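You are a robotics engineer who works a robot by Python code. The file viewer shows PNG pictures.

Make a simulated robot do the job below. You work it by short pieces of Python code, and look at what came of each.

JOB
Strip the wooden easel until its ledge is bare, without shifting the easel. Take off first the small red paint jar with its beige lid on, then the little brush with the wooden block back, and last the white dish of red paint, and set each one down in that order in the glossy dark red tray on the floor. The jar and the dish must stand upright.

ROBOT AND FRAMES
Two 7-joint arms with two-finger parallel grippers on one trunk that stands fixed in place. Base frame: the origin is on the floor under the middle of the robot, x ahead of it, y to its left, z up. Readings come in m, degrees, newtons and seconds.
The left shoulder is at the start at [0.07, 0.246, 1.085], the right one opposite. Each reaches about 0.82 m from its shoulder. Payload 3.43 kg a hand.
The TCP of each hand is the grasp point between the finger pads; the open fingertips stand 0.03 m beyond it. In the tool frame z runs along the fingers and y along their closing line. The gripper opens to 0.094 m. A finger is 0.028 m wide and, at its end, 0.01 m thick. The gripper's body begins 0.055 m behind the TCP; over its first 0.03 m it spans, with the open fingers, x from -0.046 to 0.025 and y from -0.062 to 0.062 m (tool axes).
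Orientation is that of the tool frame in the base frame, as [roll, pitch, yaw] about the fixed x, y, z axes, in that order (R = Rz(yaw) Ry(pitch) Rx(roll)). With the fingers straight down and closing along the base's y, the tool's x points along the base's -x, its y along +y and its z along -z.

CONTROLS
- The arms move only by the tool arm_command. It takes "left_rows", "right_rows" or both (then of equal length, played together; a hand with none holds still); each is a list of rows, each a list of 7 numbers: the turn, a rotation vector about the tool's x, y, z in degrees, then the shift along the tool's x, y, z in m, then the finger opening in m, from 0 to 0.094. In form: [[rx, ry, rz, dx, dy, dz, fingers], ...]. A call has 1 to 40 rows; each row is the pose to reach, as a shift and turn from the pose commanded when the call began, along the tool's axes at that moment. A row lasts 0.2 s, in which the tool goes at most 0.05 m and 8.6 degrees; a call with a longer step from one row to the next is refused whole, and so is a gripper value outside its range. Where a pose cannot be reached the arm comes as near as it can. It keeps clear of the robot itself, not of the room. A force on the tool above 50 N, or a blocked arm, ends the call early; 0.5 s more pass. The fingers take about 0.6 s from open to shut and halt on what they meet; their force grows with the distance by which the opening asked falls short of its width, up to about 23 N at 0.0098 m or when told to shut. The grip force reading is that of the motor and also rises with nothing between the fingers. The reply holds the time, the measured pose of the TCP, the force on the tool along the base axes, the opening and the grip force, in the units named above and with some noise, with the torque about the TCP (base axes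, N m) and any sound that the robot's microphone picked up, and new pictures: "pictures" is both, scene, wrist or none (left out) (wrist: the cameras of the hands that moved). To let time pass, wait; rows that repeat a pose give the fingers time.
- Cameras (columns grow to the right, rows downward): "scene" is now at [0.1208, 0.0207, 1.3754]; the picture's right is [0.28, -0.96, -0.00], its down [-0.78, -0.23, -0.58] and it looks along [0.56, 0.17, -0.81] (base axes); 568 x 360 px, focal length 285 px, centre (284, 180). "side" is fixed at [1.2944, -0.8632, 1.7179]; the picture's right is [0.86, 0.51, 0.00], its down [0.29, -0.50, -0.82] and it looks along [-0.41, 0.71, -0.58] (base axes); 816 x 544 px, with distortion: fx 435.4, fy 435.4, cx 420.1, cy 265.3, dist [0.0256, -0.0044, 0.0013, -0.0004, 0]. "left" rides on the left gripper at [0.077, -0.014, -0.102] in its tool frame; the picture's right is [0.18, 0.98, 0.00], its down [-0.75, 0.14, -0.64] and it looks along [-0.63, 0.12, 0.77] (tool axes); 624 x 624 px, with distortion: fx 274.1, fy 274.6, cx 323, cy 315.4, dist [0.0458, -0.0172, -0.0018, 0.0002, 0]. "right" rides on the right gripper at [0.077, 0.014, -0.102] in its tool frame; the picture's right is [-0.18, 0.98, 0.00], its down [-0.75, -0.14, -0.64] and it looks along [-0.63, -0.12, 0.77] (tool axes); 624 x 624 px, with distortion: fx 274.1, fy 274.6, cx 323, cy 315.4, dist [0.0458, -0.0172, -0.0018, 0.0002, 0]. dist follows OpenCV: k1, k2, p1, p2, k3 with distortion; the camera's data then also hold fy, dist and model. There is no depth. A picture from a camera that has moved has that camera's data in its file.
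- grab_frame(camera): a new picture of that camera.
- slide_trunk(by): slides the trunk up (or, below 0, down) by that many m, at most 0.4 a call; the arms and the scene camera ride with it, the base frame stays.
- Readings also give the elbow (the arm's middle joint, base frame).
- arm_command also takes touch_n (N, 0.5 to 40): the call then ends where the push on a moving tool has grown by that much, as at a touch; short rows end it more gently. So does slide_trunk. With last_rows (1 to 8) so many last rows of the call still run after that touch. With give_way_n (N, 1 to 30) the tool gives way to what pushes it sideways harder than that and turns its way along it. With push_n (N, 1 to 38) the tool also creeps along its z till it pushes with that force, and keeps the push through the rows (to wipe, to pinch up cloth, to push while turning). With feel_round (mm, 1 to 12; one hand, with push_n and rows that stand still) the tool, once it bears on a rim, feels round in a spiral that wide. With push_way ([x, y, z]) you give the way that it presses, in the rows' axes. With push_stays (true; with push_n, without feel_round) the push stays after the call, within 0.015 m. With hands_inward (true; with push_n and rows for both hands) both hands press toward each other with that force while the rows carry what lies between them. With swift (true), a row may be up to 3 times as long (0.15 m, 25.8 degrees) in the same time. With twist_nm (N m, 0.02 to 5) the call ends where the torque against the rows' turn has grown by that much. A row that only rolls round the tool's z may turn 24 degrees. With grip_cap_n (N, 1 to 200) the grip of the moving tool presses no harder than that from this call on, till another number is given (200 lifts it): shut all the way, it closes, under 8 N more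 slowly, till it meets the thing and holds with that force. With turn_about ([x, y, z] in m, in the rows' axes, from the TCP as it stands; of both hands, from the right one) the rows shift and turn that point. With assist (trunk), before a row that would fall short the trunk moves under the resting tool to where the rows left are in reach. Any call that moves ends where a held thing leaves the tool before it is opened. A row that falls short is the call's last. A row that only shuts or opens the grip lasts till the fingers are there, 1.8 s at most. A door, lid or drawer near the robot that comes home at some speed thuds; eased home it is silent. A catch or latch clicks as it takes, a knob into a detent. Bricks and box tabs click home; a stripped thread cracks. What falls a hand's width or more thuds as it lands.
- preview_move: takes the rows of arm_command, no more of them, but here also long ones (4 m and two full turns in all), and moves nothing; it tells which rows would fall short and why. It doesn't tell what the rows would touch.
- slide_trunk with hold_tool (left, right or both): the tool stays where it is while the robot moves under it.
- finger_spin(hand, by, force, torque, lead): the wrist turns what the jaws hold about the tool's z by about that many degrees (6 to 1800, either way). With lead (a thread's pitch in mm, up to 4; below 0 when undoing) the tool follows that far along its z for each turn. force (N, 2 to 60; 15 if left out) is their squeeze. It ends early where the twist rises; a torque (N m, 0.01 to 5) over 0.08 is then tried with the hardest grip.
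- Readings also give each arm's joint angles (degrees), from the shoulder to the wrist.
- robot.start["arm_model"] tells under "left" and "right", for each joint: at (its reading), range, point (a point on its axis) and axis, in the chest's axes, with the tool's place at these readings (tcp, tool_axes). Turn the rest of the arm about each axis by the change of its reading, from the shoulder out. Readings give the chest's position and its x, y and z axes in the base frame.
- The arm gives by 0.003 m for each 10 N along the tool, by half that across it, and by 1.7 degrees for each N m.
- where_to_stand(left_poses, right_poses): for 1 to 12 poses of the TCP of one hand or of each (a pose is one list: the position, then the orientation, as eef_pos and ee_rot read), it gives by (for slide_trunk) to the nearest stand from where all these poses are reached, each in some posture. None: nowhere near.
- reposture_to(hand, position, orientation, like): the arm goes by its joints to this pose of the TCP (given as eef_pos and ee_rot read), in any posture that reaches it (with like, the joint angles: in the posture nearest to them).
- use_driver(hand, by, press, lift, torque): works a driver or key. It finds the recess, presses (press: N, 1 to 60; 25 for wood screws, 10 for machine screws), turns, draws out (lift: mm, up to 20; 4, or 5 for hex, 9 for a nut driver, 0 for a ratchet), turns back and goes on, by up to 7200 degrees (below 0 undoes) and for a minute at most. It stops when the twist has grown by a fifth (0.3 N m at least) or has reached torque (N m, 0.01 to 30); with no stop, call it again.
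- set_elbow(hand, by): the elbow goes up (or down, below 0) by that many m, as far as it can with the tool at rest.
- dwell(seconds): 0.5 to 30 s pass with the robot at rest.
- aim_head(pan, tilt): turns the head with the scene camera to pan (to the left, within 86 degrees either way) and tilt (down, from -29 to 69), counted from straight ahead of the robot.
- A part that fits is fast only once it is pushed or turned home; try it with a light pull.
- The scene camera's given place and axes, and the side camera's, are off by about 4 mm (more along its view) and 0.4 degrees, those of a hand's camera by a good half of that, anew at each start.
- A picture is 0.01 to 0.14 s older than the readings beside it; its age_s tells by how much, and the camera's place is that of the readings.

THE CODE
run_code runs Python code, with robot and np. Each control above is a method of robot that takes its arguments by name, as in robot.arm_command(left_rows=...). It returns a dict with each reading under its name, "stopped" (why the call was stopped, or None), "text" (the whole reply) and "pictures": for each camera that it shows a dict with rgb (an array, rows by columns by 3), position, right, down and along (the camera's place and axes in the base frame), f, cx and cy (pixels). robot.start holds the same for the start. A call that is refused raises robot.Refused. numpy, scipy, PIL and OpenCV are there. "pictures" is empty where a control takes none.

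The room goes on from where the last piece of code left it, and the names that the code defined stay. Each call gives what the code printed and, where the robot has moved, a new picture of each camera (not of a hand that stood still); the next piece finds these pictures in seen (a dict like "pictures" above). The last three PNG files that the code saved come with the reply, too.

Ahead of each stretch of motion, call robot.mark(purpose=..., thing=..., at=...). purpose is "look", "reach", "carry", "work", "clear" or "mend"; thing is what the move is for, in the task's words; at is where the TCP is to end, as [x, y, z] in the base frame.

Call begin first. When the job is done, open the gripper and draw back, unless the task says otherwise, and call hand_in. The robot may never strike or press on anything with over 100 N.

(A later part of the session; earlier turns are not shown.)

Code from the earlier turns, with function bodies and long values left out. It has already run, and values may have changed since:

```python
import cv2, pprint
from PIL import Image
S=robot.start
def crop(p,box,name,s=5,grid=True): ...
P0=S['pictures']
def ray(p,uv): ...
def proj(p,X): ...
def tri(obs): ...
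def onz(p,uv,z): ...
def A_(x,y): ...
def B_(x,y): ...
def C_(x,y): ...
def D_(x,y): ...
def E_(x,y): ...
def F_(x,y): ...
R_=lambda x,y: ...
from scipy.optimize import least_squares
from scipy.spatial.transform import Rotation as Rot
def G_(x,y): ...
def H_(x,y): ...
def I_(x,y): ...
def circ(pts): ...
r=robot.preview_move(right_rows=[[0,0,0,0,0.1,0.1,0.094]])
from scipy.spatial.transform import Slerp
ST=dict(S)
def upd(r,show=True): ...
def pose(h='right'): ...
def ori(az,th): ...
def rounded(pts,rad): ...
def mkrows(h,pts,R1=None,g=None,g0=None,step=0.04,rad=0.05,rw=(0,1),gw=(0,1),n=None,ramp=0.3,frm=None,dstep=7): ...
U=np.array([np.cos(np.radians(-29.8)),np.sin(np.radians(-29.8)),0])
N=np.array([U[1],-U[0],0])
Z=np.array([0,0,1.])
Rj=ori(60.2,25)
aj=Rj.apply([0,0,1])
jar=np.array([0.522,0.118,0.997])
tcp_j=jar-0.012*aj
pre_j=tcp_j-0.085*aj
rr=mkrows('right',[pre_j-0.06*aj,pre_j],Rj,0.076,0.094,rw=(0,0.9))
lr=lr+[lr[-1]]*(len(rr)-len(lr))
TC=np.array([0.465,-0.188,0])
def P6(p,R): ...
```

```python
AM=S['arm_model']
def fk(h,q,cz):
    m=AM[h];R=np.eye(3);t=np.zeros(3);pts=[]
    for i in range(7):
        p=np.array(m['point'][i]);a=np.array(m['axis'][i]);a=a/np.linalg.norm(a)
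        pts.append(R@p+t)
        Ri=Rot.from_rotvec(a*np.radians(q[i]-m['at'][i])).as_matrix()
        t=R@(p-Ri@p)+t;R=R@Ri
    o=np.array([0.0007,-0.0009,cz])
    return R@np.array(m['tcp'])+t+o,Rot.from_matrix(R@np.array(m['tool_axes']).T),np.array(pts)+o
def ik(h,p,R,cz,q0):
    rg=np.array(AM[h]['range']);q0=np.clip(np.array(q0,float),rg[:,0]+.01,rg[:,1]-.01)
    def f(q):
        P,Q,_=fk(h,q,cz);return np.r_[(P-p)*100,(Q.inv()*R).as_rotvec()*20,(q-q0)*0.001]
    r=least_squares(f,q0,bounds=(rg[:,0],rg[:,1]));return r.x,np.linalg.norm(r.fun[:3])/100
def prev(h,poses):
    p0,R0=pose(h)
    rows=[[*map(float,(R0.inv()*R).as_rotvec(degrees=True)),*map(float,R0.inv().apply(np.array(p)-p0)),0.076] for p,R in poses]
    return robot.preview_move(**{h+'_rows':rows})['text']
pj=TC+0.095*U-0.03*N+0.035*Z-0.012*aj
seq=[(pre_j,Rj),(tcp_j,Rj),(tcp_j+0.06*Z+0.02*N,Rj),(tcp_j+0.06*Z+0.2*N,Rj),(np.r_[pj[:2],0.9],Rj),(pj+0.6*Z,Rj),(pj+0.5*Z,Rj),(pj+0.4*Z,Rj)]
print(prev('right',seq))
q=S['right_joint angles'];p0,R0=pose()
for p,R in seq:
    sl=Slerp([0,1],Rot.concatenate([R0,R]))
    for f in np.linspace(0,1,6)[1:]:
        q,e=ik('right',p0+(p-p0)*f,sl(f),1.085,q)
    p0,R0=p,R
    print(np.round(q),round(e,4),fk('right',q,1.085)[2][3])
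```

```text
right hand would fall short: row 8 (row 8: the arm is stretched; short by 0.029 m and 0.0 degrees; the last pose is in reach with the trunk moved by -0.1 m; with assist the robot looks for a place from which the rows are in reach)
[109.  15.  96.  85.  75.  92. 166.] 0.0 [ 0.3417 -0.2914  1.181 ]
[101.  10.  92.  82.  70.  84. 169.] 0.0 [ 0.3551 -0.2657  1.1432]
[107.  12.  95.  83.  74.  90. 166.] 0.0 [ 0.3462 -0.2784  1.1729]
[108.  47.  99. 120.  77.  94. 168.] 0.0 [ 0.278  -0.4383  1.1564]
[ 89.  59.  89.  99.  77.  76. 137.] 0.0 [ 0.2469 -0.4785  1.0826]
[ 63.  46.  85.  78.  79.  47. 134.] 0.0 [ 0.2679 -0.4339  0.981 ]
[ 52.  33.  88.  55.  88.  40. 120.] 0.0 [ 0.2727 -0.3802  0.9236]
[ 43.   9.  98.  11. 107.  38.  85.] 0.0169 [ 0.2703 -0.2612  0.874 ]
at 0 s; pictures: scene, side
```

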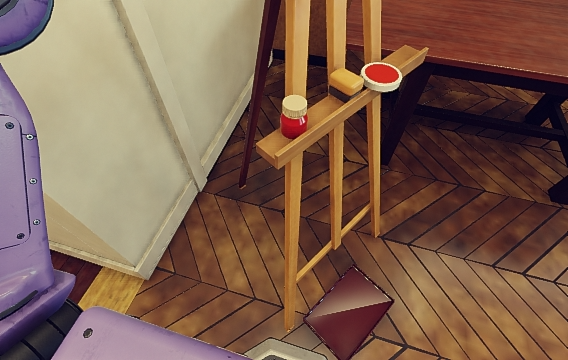

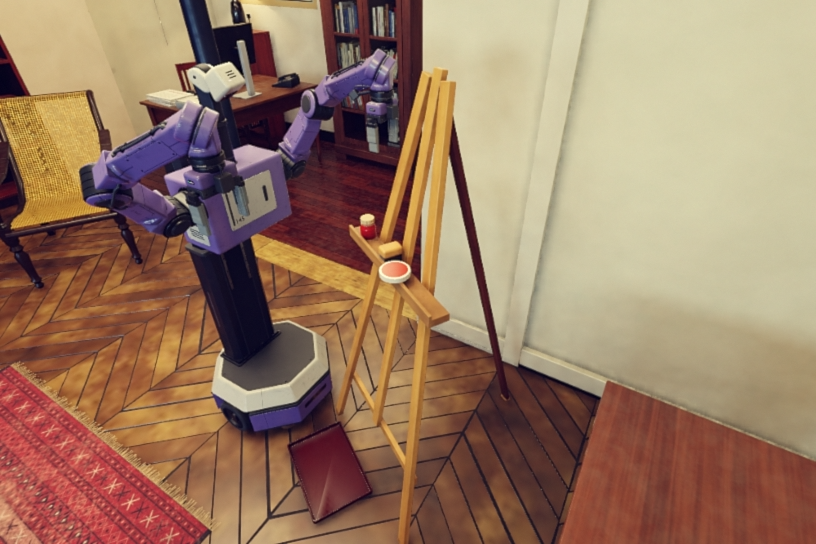

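```python
robot.mark(purpose='reach',thing='small red paint jar',at=[float(v) for v in tcp_j])
r=upd(robot.arm_command(right_rows=rr,left_rows=lr))
```

```text
stopped: None
  clock 3.8
  right_eef_pos [0.5015, 0.0831, 1.0846]
  right_ee_rot [-179.9, 24.7, -119.8]
  right_wrist_force [0.4, 0.2, -0.3]
  right_moment [0.01, -0.01, 0.0]
  right_finger_gap 0.0769
  right_grasp_force 0.0
  right_joint angles [106.8, 14.3, 98.2, 85.2, 71.3, 94.8, 165.1]
  right_elbow [0.3463, -0.2894, 1.1724]
  left_eef_pos [0.4394, 0.4097, 1.261]
  left_elbow [0.1334, 0.4262, 1.3053]
  chest position [0.0007, -0.0007, 1.0853]
  * left joints allow a turn about the tool's z of [250.0, -100.0]
  * right joints allow a turn about the tool's z of [10.0, -340.0]
at 4 s; pictures: scene, right, left, side
```

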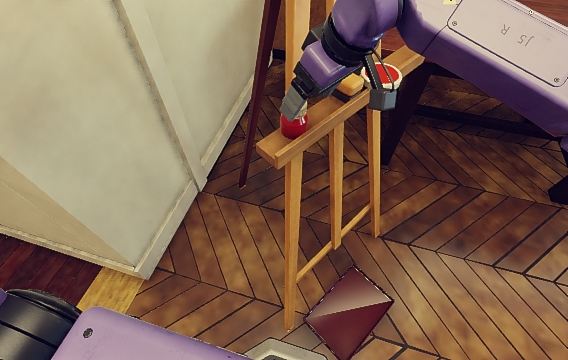

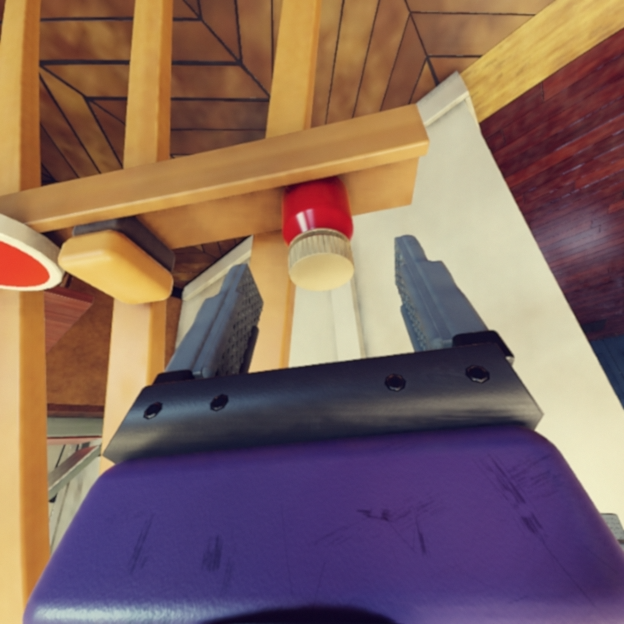

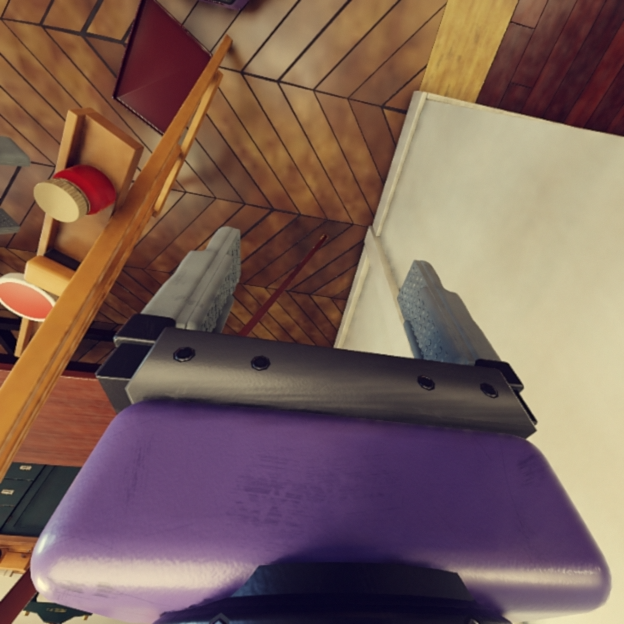

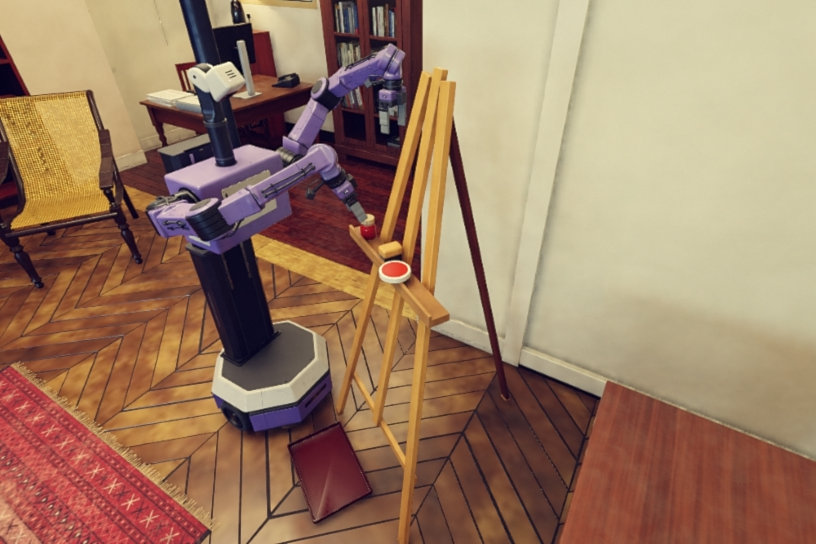

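```python
P1=dict(seen)
def ring(c,r,n=60):
    t=np.linspace(0,2*np.pi,n);return np.array(c)+r*np.c_[np.cos(t),np.sin(t),0*t]
def over(p,box,name,lines,s=5):
    crop(p,box,name,s);im=np.array(Image.open(name))
    for L in lines:
        uv=(proj(p,L)-np.array(box[:2])+.5)*s
        cv2.polylines(im,[np.round(uv).astype(np.int32)],False,(0,255,0),1,cv2.LINE_AA)
    Image.fromarray(im).save(name)
def fingers(p,R,g):
    return [p+R.apply([[-.014,s*g/2,-.02],[-.014,s*g/2,.03],[.014,s*g/2,.03],[.014,s*g/2,-.02]]) for s in (1,-1)]
Ls=[ring([0.522,0.118,1.04],0.0223),ring([0.522,0.118,0.968],0.025),ring([0.522,0.118,1.01],0.025),ring([0.7235,-0.031,0.998],0.045),ring([0.7235,-0.031,0.982],0.045),np.array([[0.4401,0.1277,0.9829],[0.8973,-0.1344,0.9788]])]+fingers(*pose(),0.0769)
over(P1['right'],(200,90,460,330),'a.png',Ls,4)
over(P1['left'],(0,90,180,370),'b.png',Ls,4)
over(P1['right'],(0,170,200,330),'c.png',Ls,5)
```

```text
at 4 s; pictures: a.png, b.png, c.png
```

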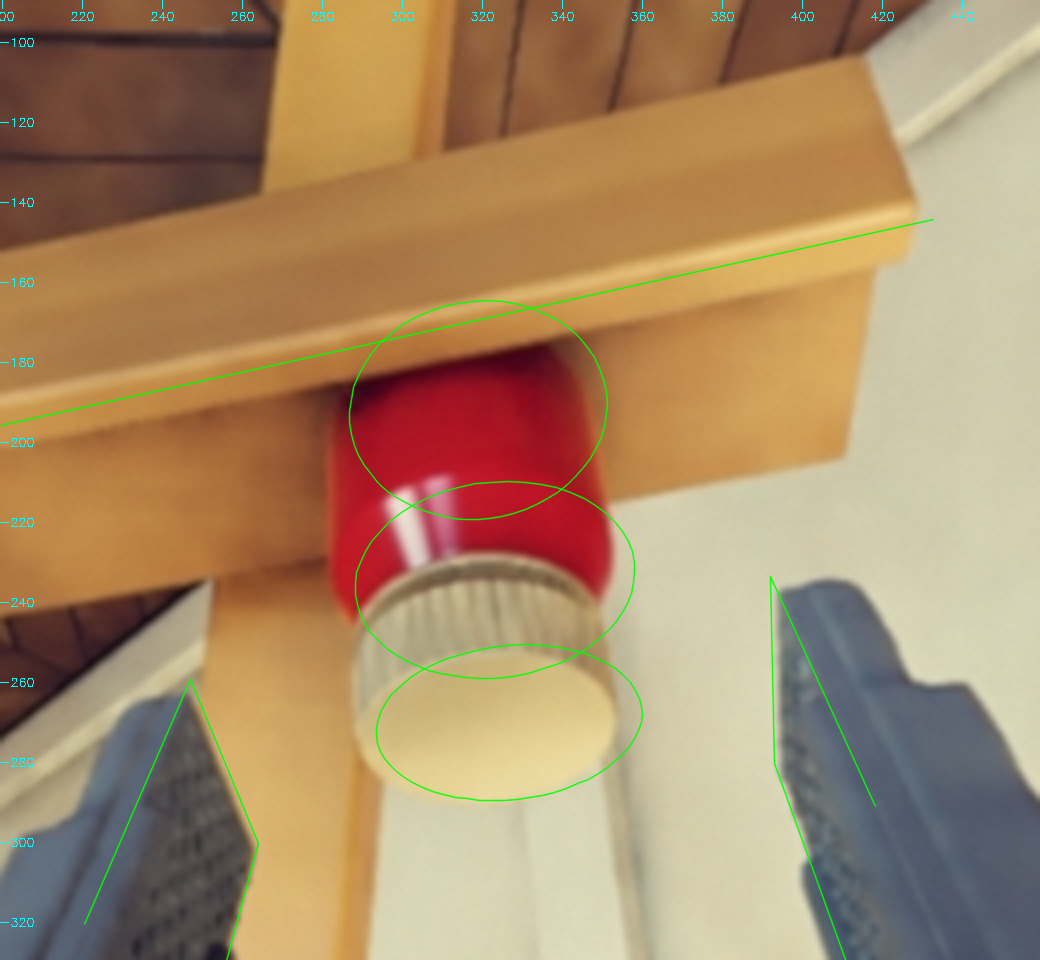

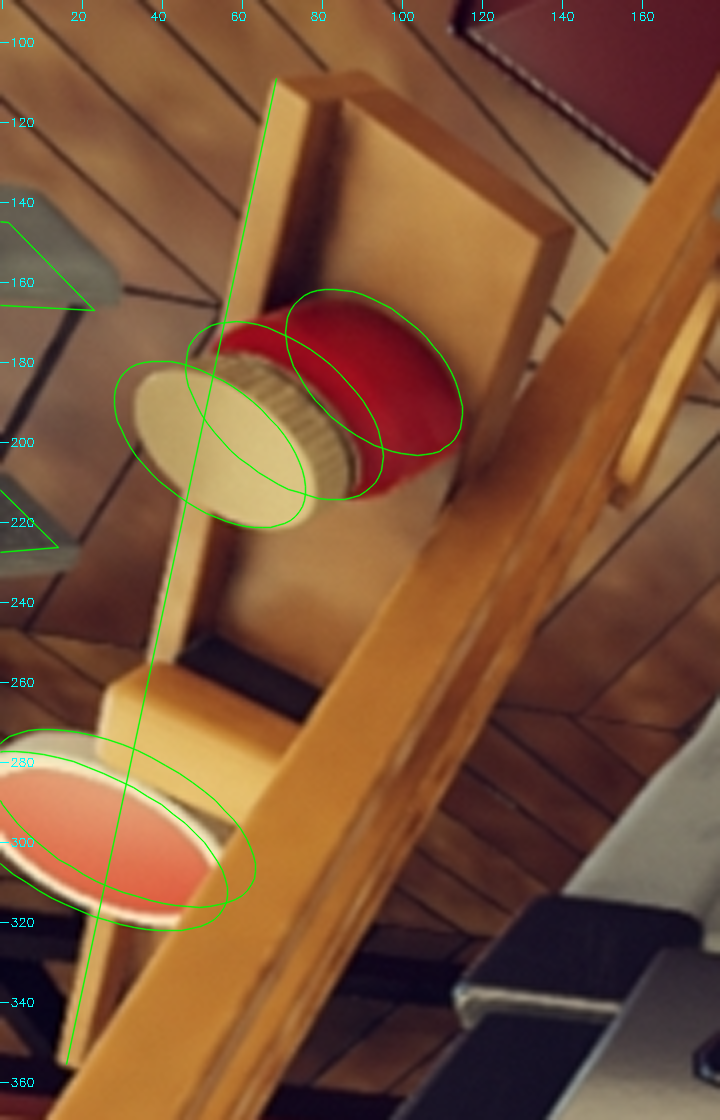

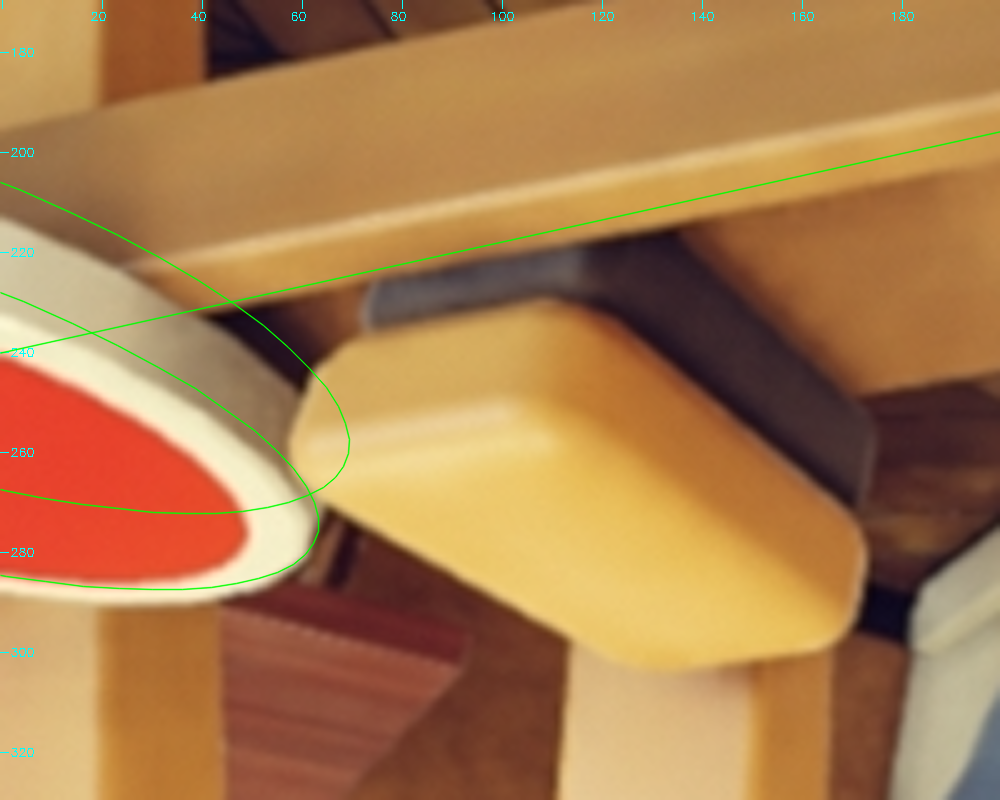

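```python
def J_(x,y):return (P1['right'],(200+x/4-.5,90+y/4-.5))
def K_(x,y):return (P1['left'],(0+x/4-.5,90+y/4-.5))
def L_(x,y):return (P1['right'],(0+x/5-.5,170+y/5-.5))
for PP in (P0,P1):
    for k in PP: PP[k]['name']=k
OBS={
'lid':[A_(328,496),B_(261,191),C_(576,513),J_(485,725),K_(224,448)],
'dish':[A_(851,320),B_(454,555),C_(211,1008),F_(380,875),K_(104,840)],
'lipnear':[A_(219,812),B_(143,246),C_(663,110),J_(912,235),K_(293,90)],
'lipfar':[A_(1123,167),B_(702,889),C_(75,1272),K_(68,1066)],
'backnear':[A_(97,742),C_(841,308),J_(846,458),K_(542,236)],
'backfar':[A_(993,149),B_(837,868)],
'botnear':[A_(228,897),B_(137,315),J_(864,54)],
'c1':[D_(414,130),E_(380,596),G_(620,218),C_(695,92)],
'c2':[D_(614,548),E_(682,266),G_(398,782)],
'c3':[D_(265,735),E_(928,484),G_(141,675),C_(271,266),K_(450,28)],
'c4':[D_(106,272),G_(316,58)],
}
def corr(p,c):
    M=np.array([p['right'],p['down'],p['along']]).T
    M2=M@Rot.from_rotvec(c[:3]).as_matrix()
    q=dict(p);q['position']=np.array(p['position'])+M@c[3:];q['right'],q['down'],q['along']=M2.T
    return q
names=['scene','side','left','right']
def ba():
    keys=list(OBS);X0=np.array([tri(OBS[k])[0] for k in keys])
    def f(v):
        C={n:v[6*i:6*i+6] for i,n in enumerate(names)};X=v[24:].reshape(-1,3);res=[]
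        for k,x in zip(keys,X):
            for p,uv in OBS[k]:res+=list((proj(corr(p,C[p['name']]),x)[0]-uv)/(0.6 if p['name'] in('scene','side') else 1.2))
        for n in names:
            s=1 if n in('scene','side') else 0.55
            res+=list(C[n][:3]/np.radians(0.3*s))+list(C[n][3:]/(0.003*s))
        return np.array(res)
    r=least_squares(f,np.r_[np.zeros(24),X0.ravel()],loss='soft_l1')
    return {n:r.x[6*i:6*i+6] for i,n in enumerate(names)},dict(zip(keys,r.x[24:].reshape(-1,3))),np.sqrt(np.mean(r.fun**2))
CC,XX,e=ba();print(e);pprint.pprint(CC);pprint.pprint(XX)
def un(x):
    d=np.array(x)-XX['lipnear'];return np.array([d@U,d@N,x[2]])
for k in XX:print(k,un(XX[k]))
```

```text
0.4825867991815031
{'left': array([ 0.0004, -0.0002,  0.0022,  0.0007,  0.0037, -0.0006]),
 'right': array([ 0.0003, -0.0008, -0.0011,  0.    , -0.0009, -0.0002]),
 'scene': array([-0.0007,  0.0044,  0.    ,  0.0006,  0.0009,  0.0018]),
 'side': array([-0.0009,  0.0047, -0.0025, -0.0004,  0.0003,  0.0007])}
{'backfar': array([ 0.9314, -0.0858,  0.9627]),
 'backnear': array([0.4725, 0.179 , 0.9653]),
 'botnear': array([0.4408, 0.1246, 0.9417]),
 'c1': array([ 0.3723,  0.0018, -0.0005]),
 'c2': array([ 0.6818, -0.1757, -0.0054]),
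 'c3': array([ 0.5644, -0.3794,  0.0011]),
 'c4': array([ 0.2572, -0.2005,  0.0025]),
 'dish': array([ 0.7257, -0.0308,  0.9962]),
 'lid': array([0.5258, 0.1174, 1.0363]),
 'lipfar': array([ 0.902 , -0.1364,  0.9781]),
 'lipnear': array([0.4435, 0.1287, 0.9798])}
lid [ 0.077  -0.0311  1.0363]
dish [ 0.3242 -0.0018  0.9962]
lipnear [0.     0.     0.9798]
lipfar [0.5296 0.0021 0.9781]
backnear [ 0.0002 -0.058   0.9653]
backfar [ 0.53   -0.0563  0.9627]
botnear [-0.0003  0.0049  0.9417]
c1 [ 0.0013  0.1455 -0.0005]
c2 [ 0.3581  0.1457 -0.0054]
c3 [0.3575 0.3809 0.0011]
c4 [0.0019 0.3783 0.0025]
at 4 s; pictures: none, as the robot has not moved
```

```python
jar=np.array([0.5258,0.1174,0.995]);tcp_j=jar-0.012*aj
robot.mark(purpose='reach',thing='small red paint jar',at=[float(v) for v in tcp_j])
rows=mkrows('right',[tcp_j],Rj,0.076,step=0.018)
rows+=[rows[-1][:6]+[0.066],rows[-1][:6]+[0.0]]
r=upd(robot.arm_command(right_rows=rows,grip_cap_n=18))
```

```text
stopped: None
  clock 6.7
  right_eef_pos [0.524, 0.1135, 1.0064]
  right_ee_rot [179.9, 25.4, -119.8]
  right_wrist_force [-0.7, 0.2, 0.5]
  right_moment [0.02, 0.02, 0.01]
  right_finger_gap 0.0525
  right_grasp_force 16.2
  right_joint angles [98.8, 9.4, 94.7, 81.3, 67.1, 86.2, 168.0]
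  right_elbow [0.3566, -0.2641, 1.1337]
  left_eef_pos [0.4393, 0.4096, 1.261]
  left_elbow [0.1334, 0.4262, 1.3053]
  chest position [0.0006, -0.0007, 1.0853]
  * left_mean force [0.17, 0.24, -0.07]
  * right_mean force [-0.06, 0.0, 0.19]
  * right joints allow a turn about the tool's z of [50.0, -340.0]
at 7 s; pictures: scene, right, side
```

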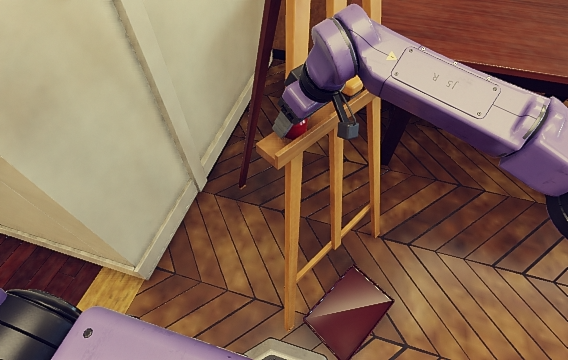

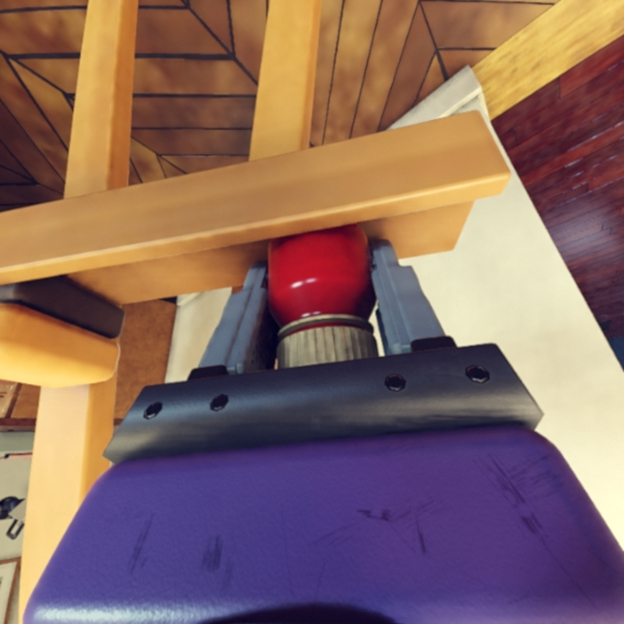

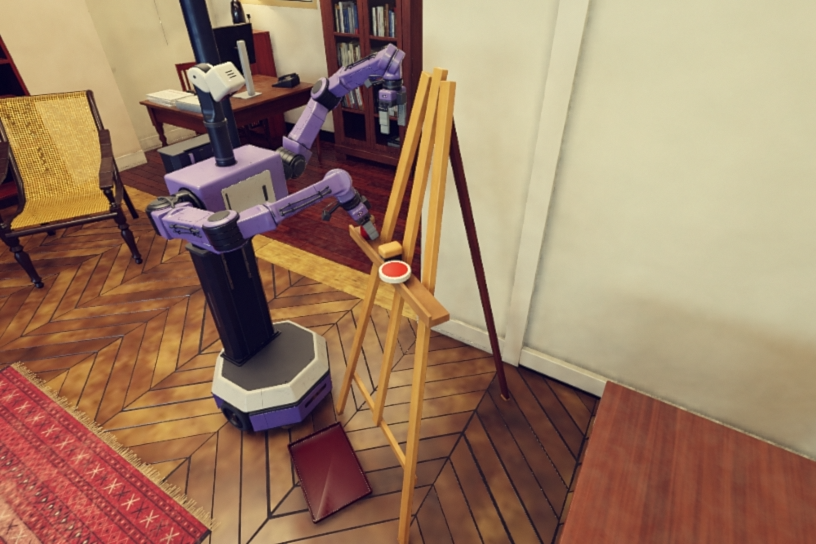

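```python
P2=dict(seen)
O=XX['lipnear'].copy();O[2]=0
def W(u,n,z):return O+u*U+n*N+z*Z
p0,R0=pose()
offj=p0-np.array([0.5258,0.1174,0.9645])
pj=W(0.075,0.21,0.004)+offj
print(pj,prev('right',[(p0+0.06*Z,Rj),(np.r_[pj[:2],1.0],Rj),(pj+0.5*Z,Rj),(pj+0.39*Z,Rj)]))
robot.mark(purpose='carry',thing='small red paint jar',at=[float(v) for v in pj])
rows=mkrows('right',[p0+0.065*Z+0.003*N,np.r_[pj[:2],p0[2]+0.055],pj+0.48*Z],Rj,0.0,step=0.04,rad=[0.035,0.14],ramp=0.28)
print(len(rows))
r=upd(robot.arm_command(right_rows=rows))
```

```text
[ 0.4024 -0.0947  0.0459] every row is in reach
28
stopped: stopped in row 9 (right hand): the held thing left the tool; the commanded pose is now the measured one
  clock 9.2
  right_eef_pos [0.4608, 0.009, 1.0662]
  right_ee_rot [179.9, 25.3, -119.9]
  right_wrist_force [0.3, 0.4, 1.2]
  right_moment [-0.01, -0.02, 0.02]
  right_finger_gap 0.0176
  right_grasp_force 0.2
  right_joint angles [104.2, 31.5, 99.9, 106.0, 71.1, 94.1, 169.1]
  right_elbow [0.3228, -0.3732, 1.1523]
  left_eef_pos [0.4404, 0.4119, 1.2616]
  left_elbow [0.1334, 0.4262, 1.3053]
  chest position [0.0006, 0.0006, 1.0852]
  * right joints allow a turn about the tool's z of [0.0, -340.0]
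  * stopped in row 9 (right hand) the held thing left the tool; the commanded pose is now the measured one
at 9 s; pictures: scene, right, side
```

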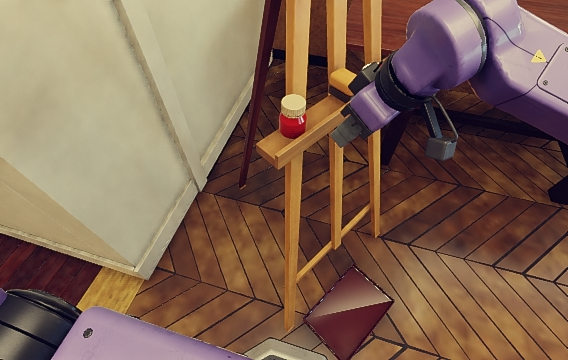

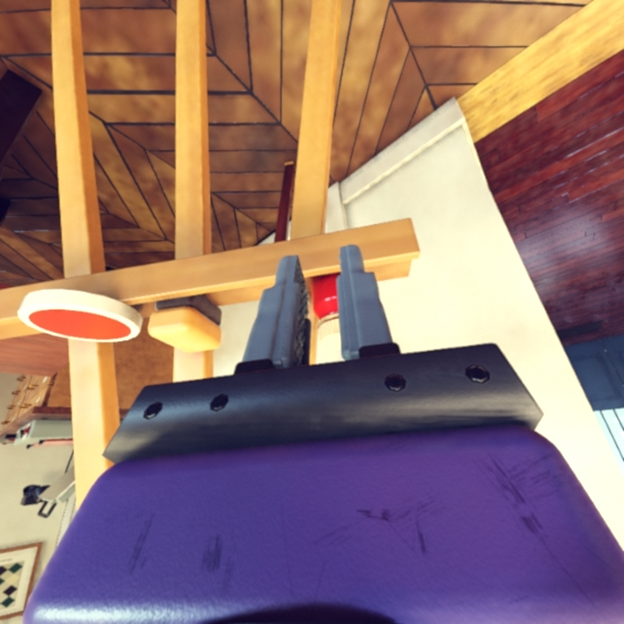

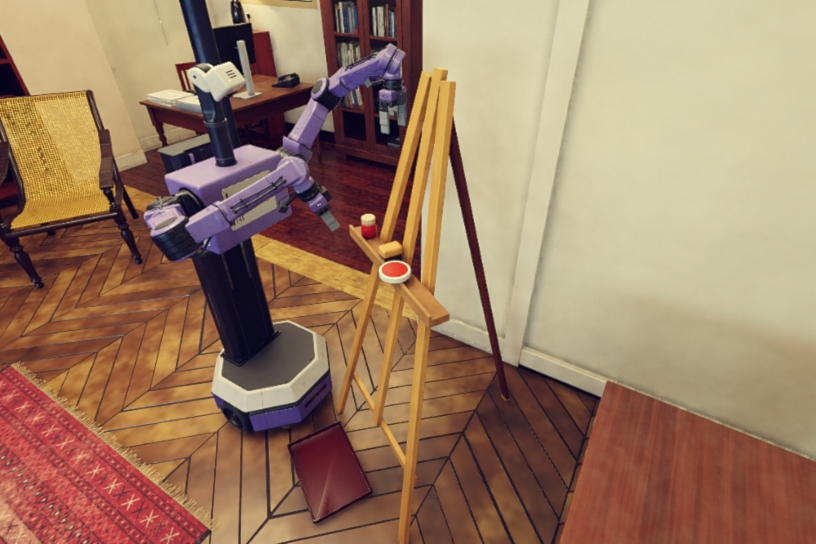

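```python
P3=dict(seen)
print(r['text'])
def sbs(ps,box,name,s=6):
    ims=[]
    for p in ps:
        crop(p,box,'/tmp/t.png',s);ims.append(np.array(Image.open('/tmp/t.png')))
    Image.fromarray(np.hstack(ims)).save(name)
P3['left']=robot.grab_frame(camera='left')['pictures']['left']
sbs([P0['scene'],P3['scene']],(250,80,340,175),'/tmp/a.png',7)
sbs([P1['left'],P3['left']],(0,90,160,340),'/tmp/b.png',4)
Image.open('/tmp/a.png').save('a.png');Image.open('/tmp/b.png').save('b.png')
Ls=[ring([0.5258,0.1174,1.0363],0.0223),ring([0.5258,0.1174,0.9645],0.025),ring([0.5258,0.1174,1.005],0.025)]+fingers(p0,R0,0.0525)
over(P2['right'],(190,180,460,400),'c.png',Ls,4)
```

```text
clock: 9.2
left_eef_pos: [0.4404, 0.4119, 1.2616]
left_ee_rot: [180.0, 0.0, 179.9]
left_wrist_force: [-0.4, -0.3, 0.4]
left_moment: [-0.04, -0.01, -0.01]
left_finger_gap: 0.094
left_grasp_force: 0.1
left_joint angles: [169.7, 40.5, 27.0, 70.3, 14.3, -146.4, 65.5]
left_elbow: [0.1334, 0.4262, 1.3053]
right_eef_pos: [0.4608, 0.009, 1.0662]
right_ee_rot: [179.9, 25.3, -119.9]
right_wrist_force: [0.3, 0.4, 1.2]
right_moment: [-0.01, -0.02, 0.02]
right_finger_gap: 0.0176
right_grasp_force: 0.2
right_joint angles: [104.2, 31.5, 99.9, 106.0, 71.1, 94.1, 169.1]
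right_elbow: [0.3228, -0.3732, 1.1523]
right joints allow a turn about the tool's z of: [0.0, -340.0]
trunk travel left (down, up): [-0.666, 0.174]
chest position: [0.0006, 0.0006, 1.0852]
chest axes: [[1.0, 0.0001, -0.0003], [-0.0001, 1.0, -0.0007], [0.0003, 0.0007, 1.0]]
head pan, tilt: [16.4, 54.3]
stopped in row 9 (right hand): the held thing left the tool; the commanded pose is now the measured one
at 9 s; pictures: a.png, b.png, c.png
```

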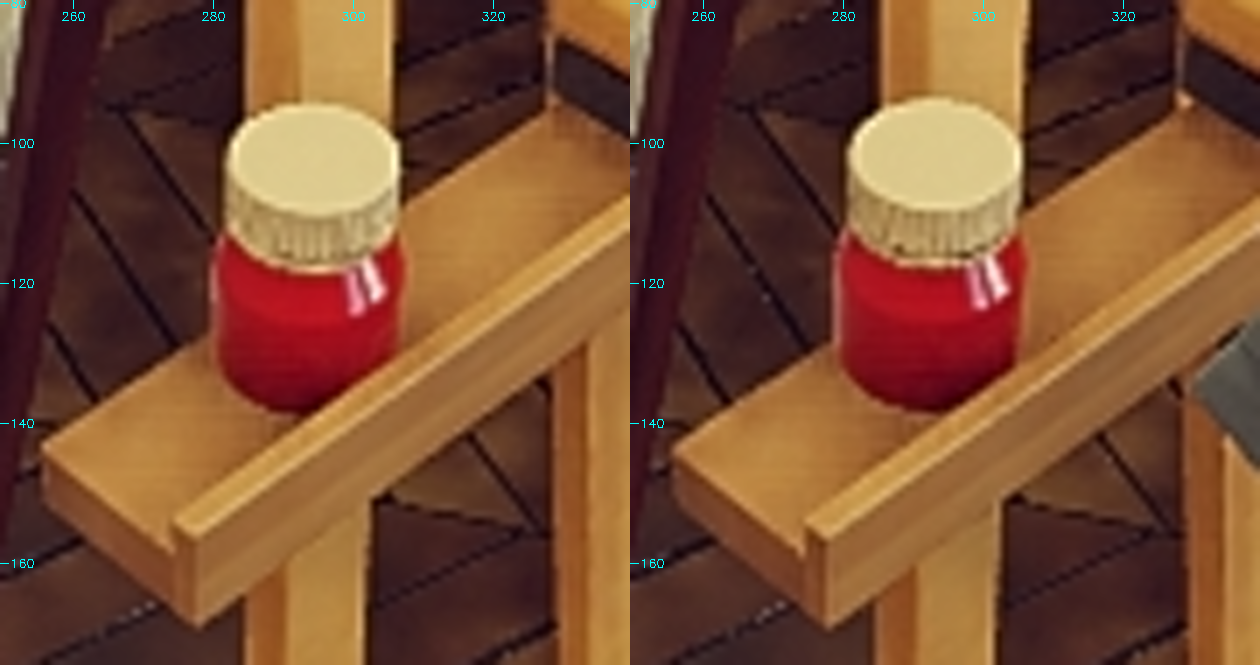

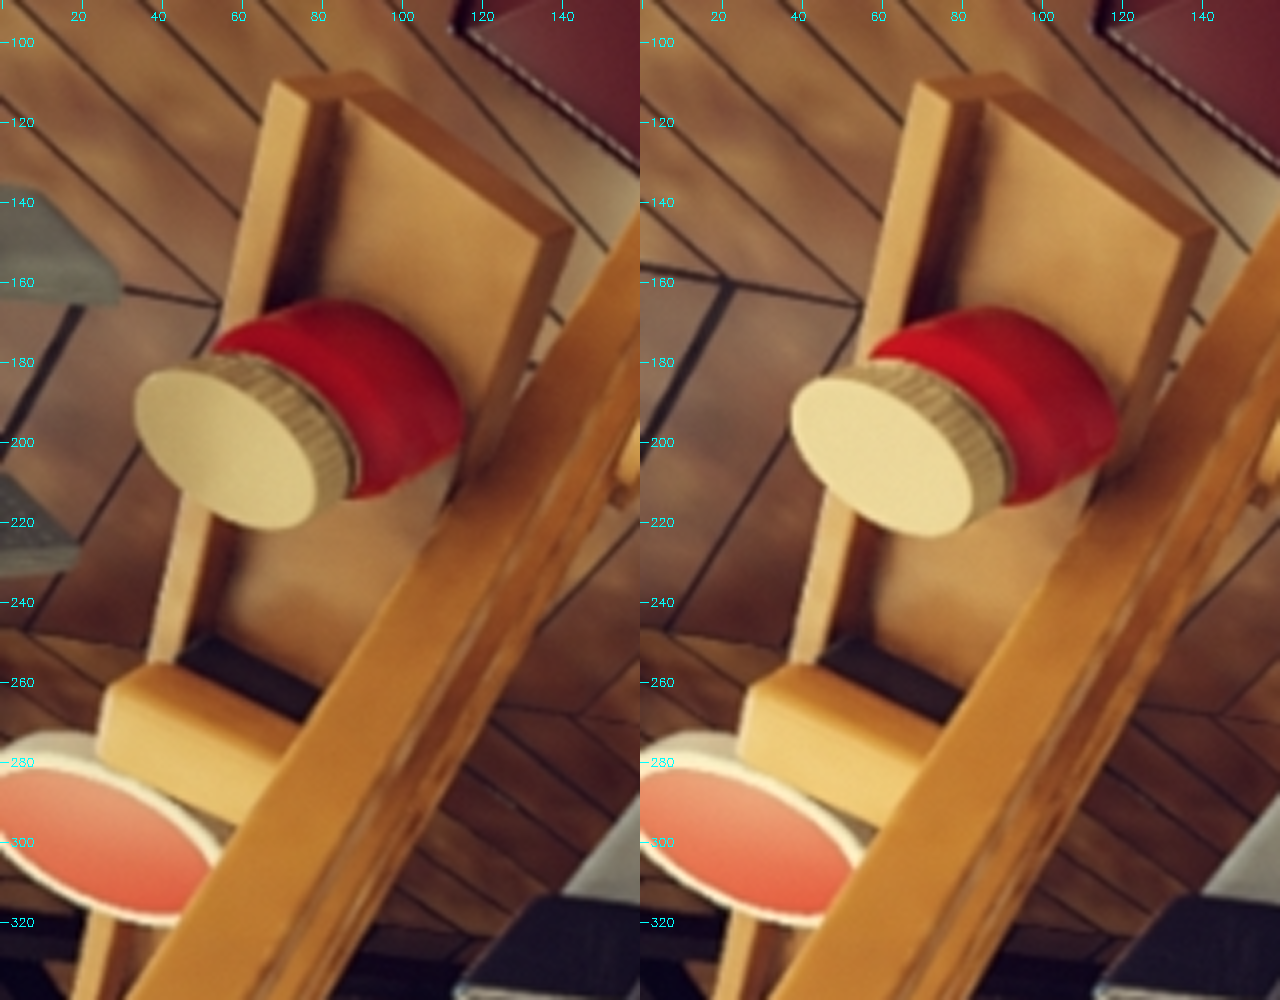

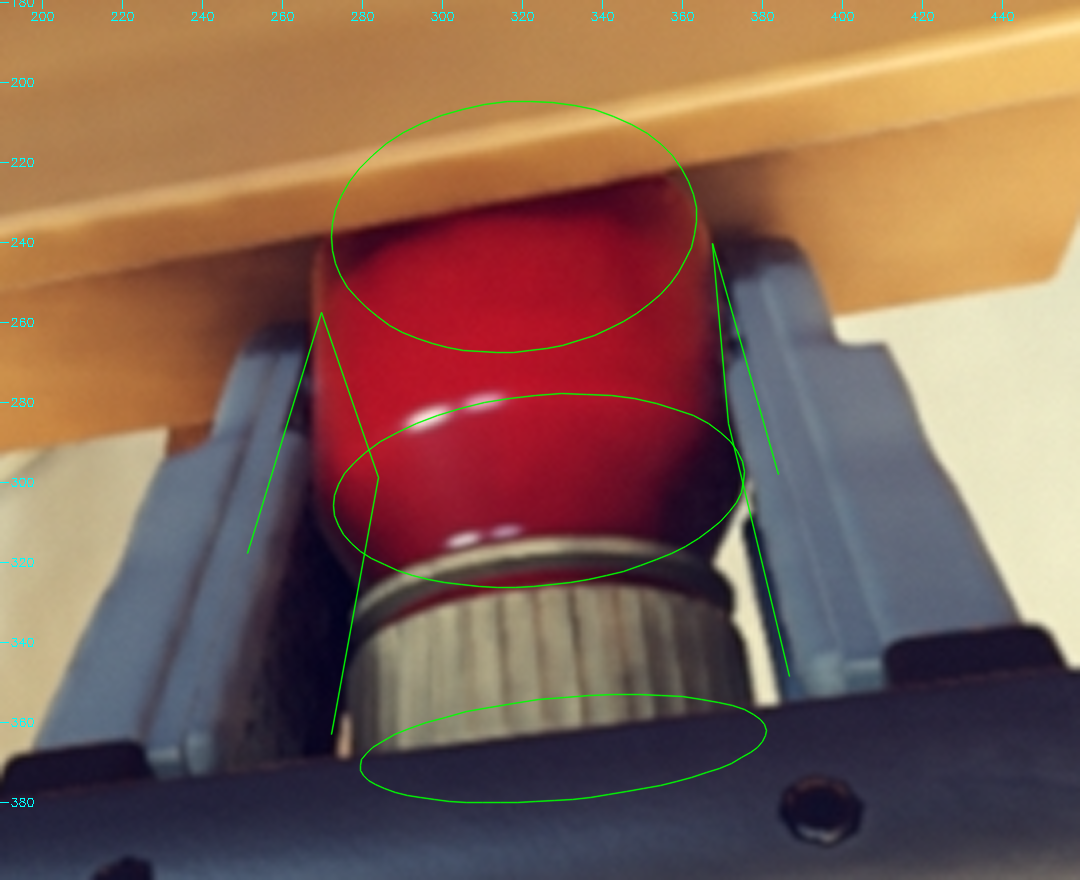

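```python
def avg(cam,n=5):
    ps=[robot.grab_frame(camera=cam)['pictures'][cam] for _ in range(n)]
    p=dict(ps[0]);p['rgb']=np.mean([q['rgb'] for q in ps],0).round().astype(np.uint8)
    for k in('position','right','down','along'):p[k]=np.mean([q[k] for q in ps],0)
    p['name']=cam;return p
P3['right']=avg('right')
d1=onz(*K_(240,456),1.0363)-onz(*K_(224,448),1.0363)
d2=onz(P3['scene'],(250+305/7-.5,80+154/7-.5),1.0363)-onz(P0['scene'],(250+314/7-.5,80+158/7-.5),1.0363)
print(d1,d2)
jar2=np.array([0.5265,0.117,0.993])+(d1+d2)/2;print(jar2,un(jar2))
tcp_j=jar2-0.0115*aj
robot.mark(purpose='mend',thing='small red paint jar',at=[float(v) for v in tcp_j])
rows=mkrows('right',[tcp_j-0.06*aj+0.01*N,tcp_j],Rj,0.076,0.03,gw=(0,0.05),step=0.025,rad=0.05,ramp=0.45)
rows+=[rows[-1][:6]+[0.06],rows[-1][:6]+[0.0],rows[-1][:6]+[0.0]]
r=upd(robot.arm_command(right_rows=rows,grip_cap_n=200))
```

```text
[0.0015 0.0035 0.    ] [0.0011 0.0036 0.    ]
[0.5278 0.1205 0.993 ] [ 0.0773 -0.0348  0.993 ]
stopped: None
  clock 13.3
  right_eef_pos [0.5265, 0.1155, 1.0029]
  right_ee_rot [-179.9, 25.0, -120.0]
  right_wrist_force [-1.0, -0.2, 0.5]
  right_moment [0.01, 0.01, -0.02]
  right_finger_gap 0.0538
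  right_grasp_force 23.6
  right_joint angles [98.5, 8.9, 94.4, 80.5, 66.8, 86.0, 167.8]
  right_elbow [0.3549, -0.2607, 1.1317]
  left_eef_pos [0.4397, 0.4109, 1.2608]
  left_elbow [0.1334, 0.4262, 1.3053]
  chest position [0.0006, 0.0007, 1.0857]
  * left_mean force [0.17, -0.16, -0.31]
  * right_mean force [-0.33, -0.01, 0.37]
  * right joints allow a turn about the tool's z of [50.0, -340.0]
at 13 s; pictures: scene, right, side
```

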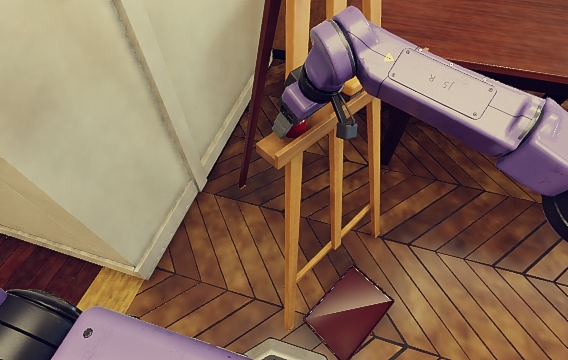

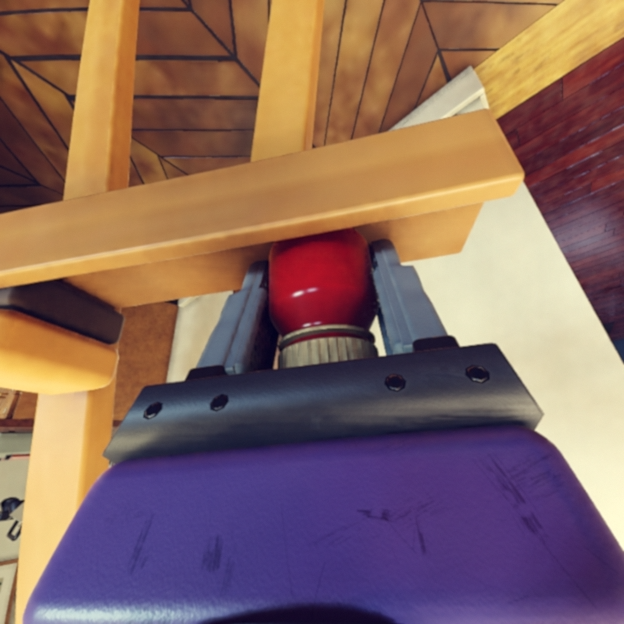

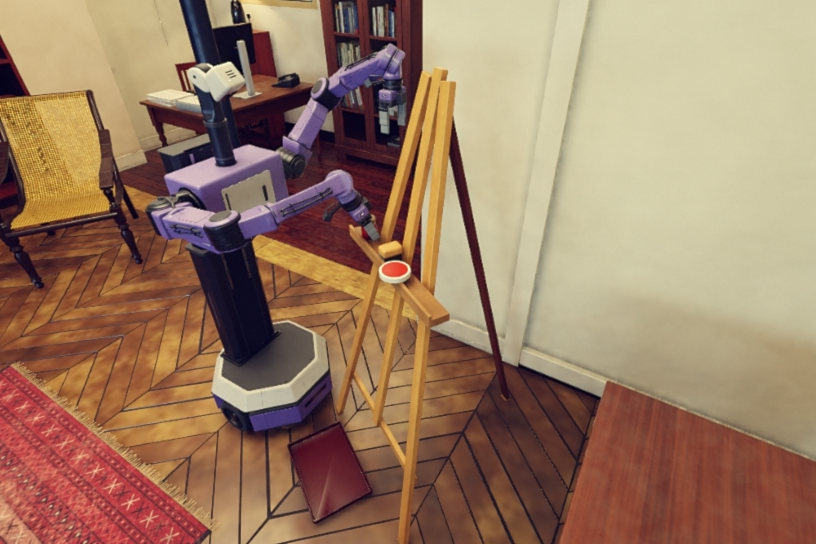

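```python
P4=dict(seen);p4,R4=pose()
offj=p4-np.r_[jar2[:2],0.9645];pj=W(0.075,0.21,0.004)+offj
robot.mark(purpose='carry',thing='small red paint jar',at=[float(v) for v in pj])
rows=mkrows('right',[p4+0.011*Z],None,0.0,n=3)
rows+=[rows[-1]]*2
r=upd(robot.arm_command(right_rows=rows,touch_n=8,pictures='wrist'))
P5={'right':r['pictures']['right'],'left':robot.grab_frame(camera='left')['pictures']['left']}
sbs([P4['right'],P5['right']],(220,180,430,390),'a.png',3)
sbs([P3['left'],P5['left']],(0,90,160,340),'b.png',4)
```

```text
stopped: None
  clock 14.8
  right_eef_pos [0.5263, 0.1165, 1.014]
  right_ee_rot [-180.0, 25.0, -120.0]
  right_wrist_force [-0.1, 0.5, -0.8]
  right_moment [0.02, -0.01, 0.0]
  right_finger_gap 0.0538
  right_grasp_force 22.8
  right_joint angles [99.6, 8.6, 94.9, 79.8, 67.4, 87.1, 167.1]
  right_elbow [0.3569, -0.2593, 1.1382]
  left_eef_pos [0.4399, 0.4109, 1.2607]
  left_elbow [0.1334, 0.4262, 1.3053]
  chest position [0.0008, 0.0008, 1.0857]
  * left_mean force [-0.19, -0.11, -0.32]
  * right_mean force [-0.22, -0.41, -1.2]
  * right joints allow a turn about the tool's z of [10.0, -340.0]
at 15 s; pictures: scene, right, side, a.png, t.png, b.png
```

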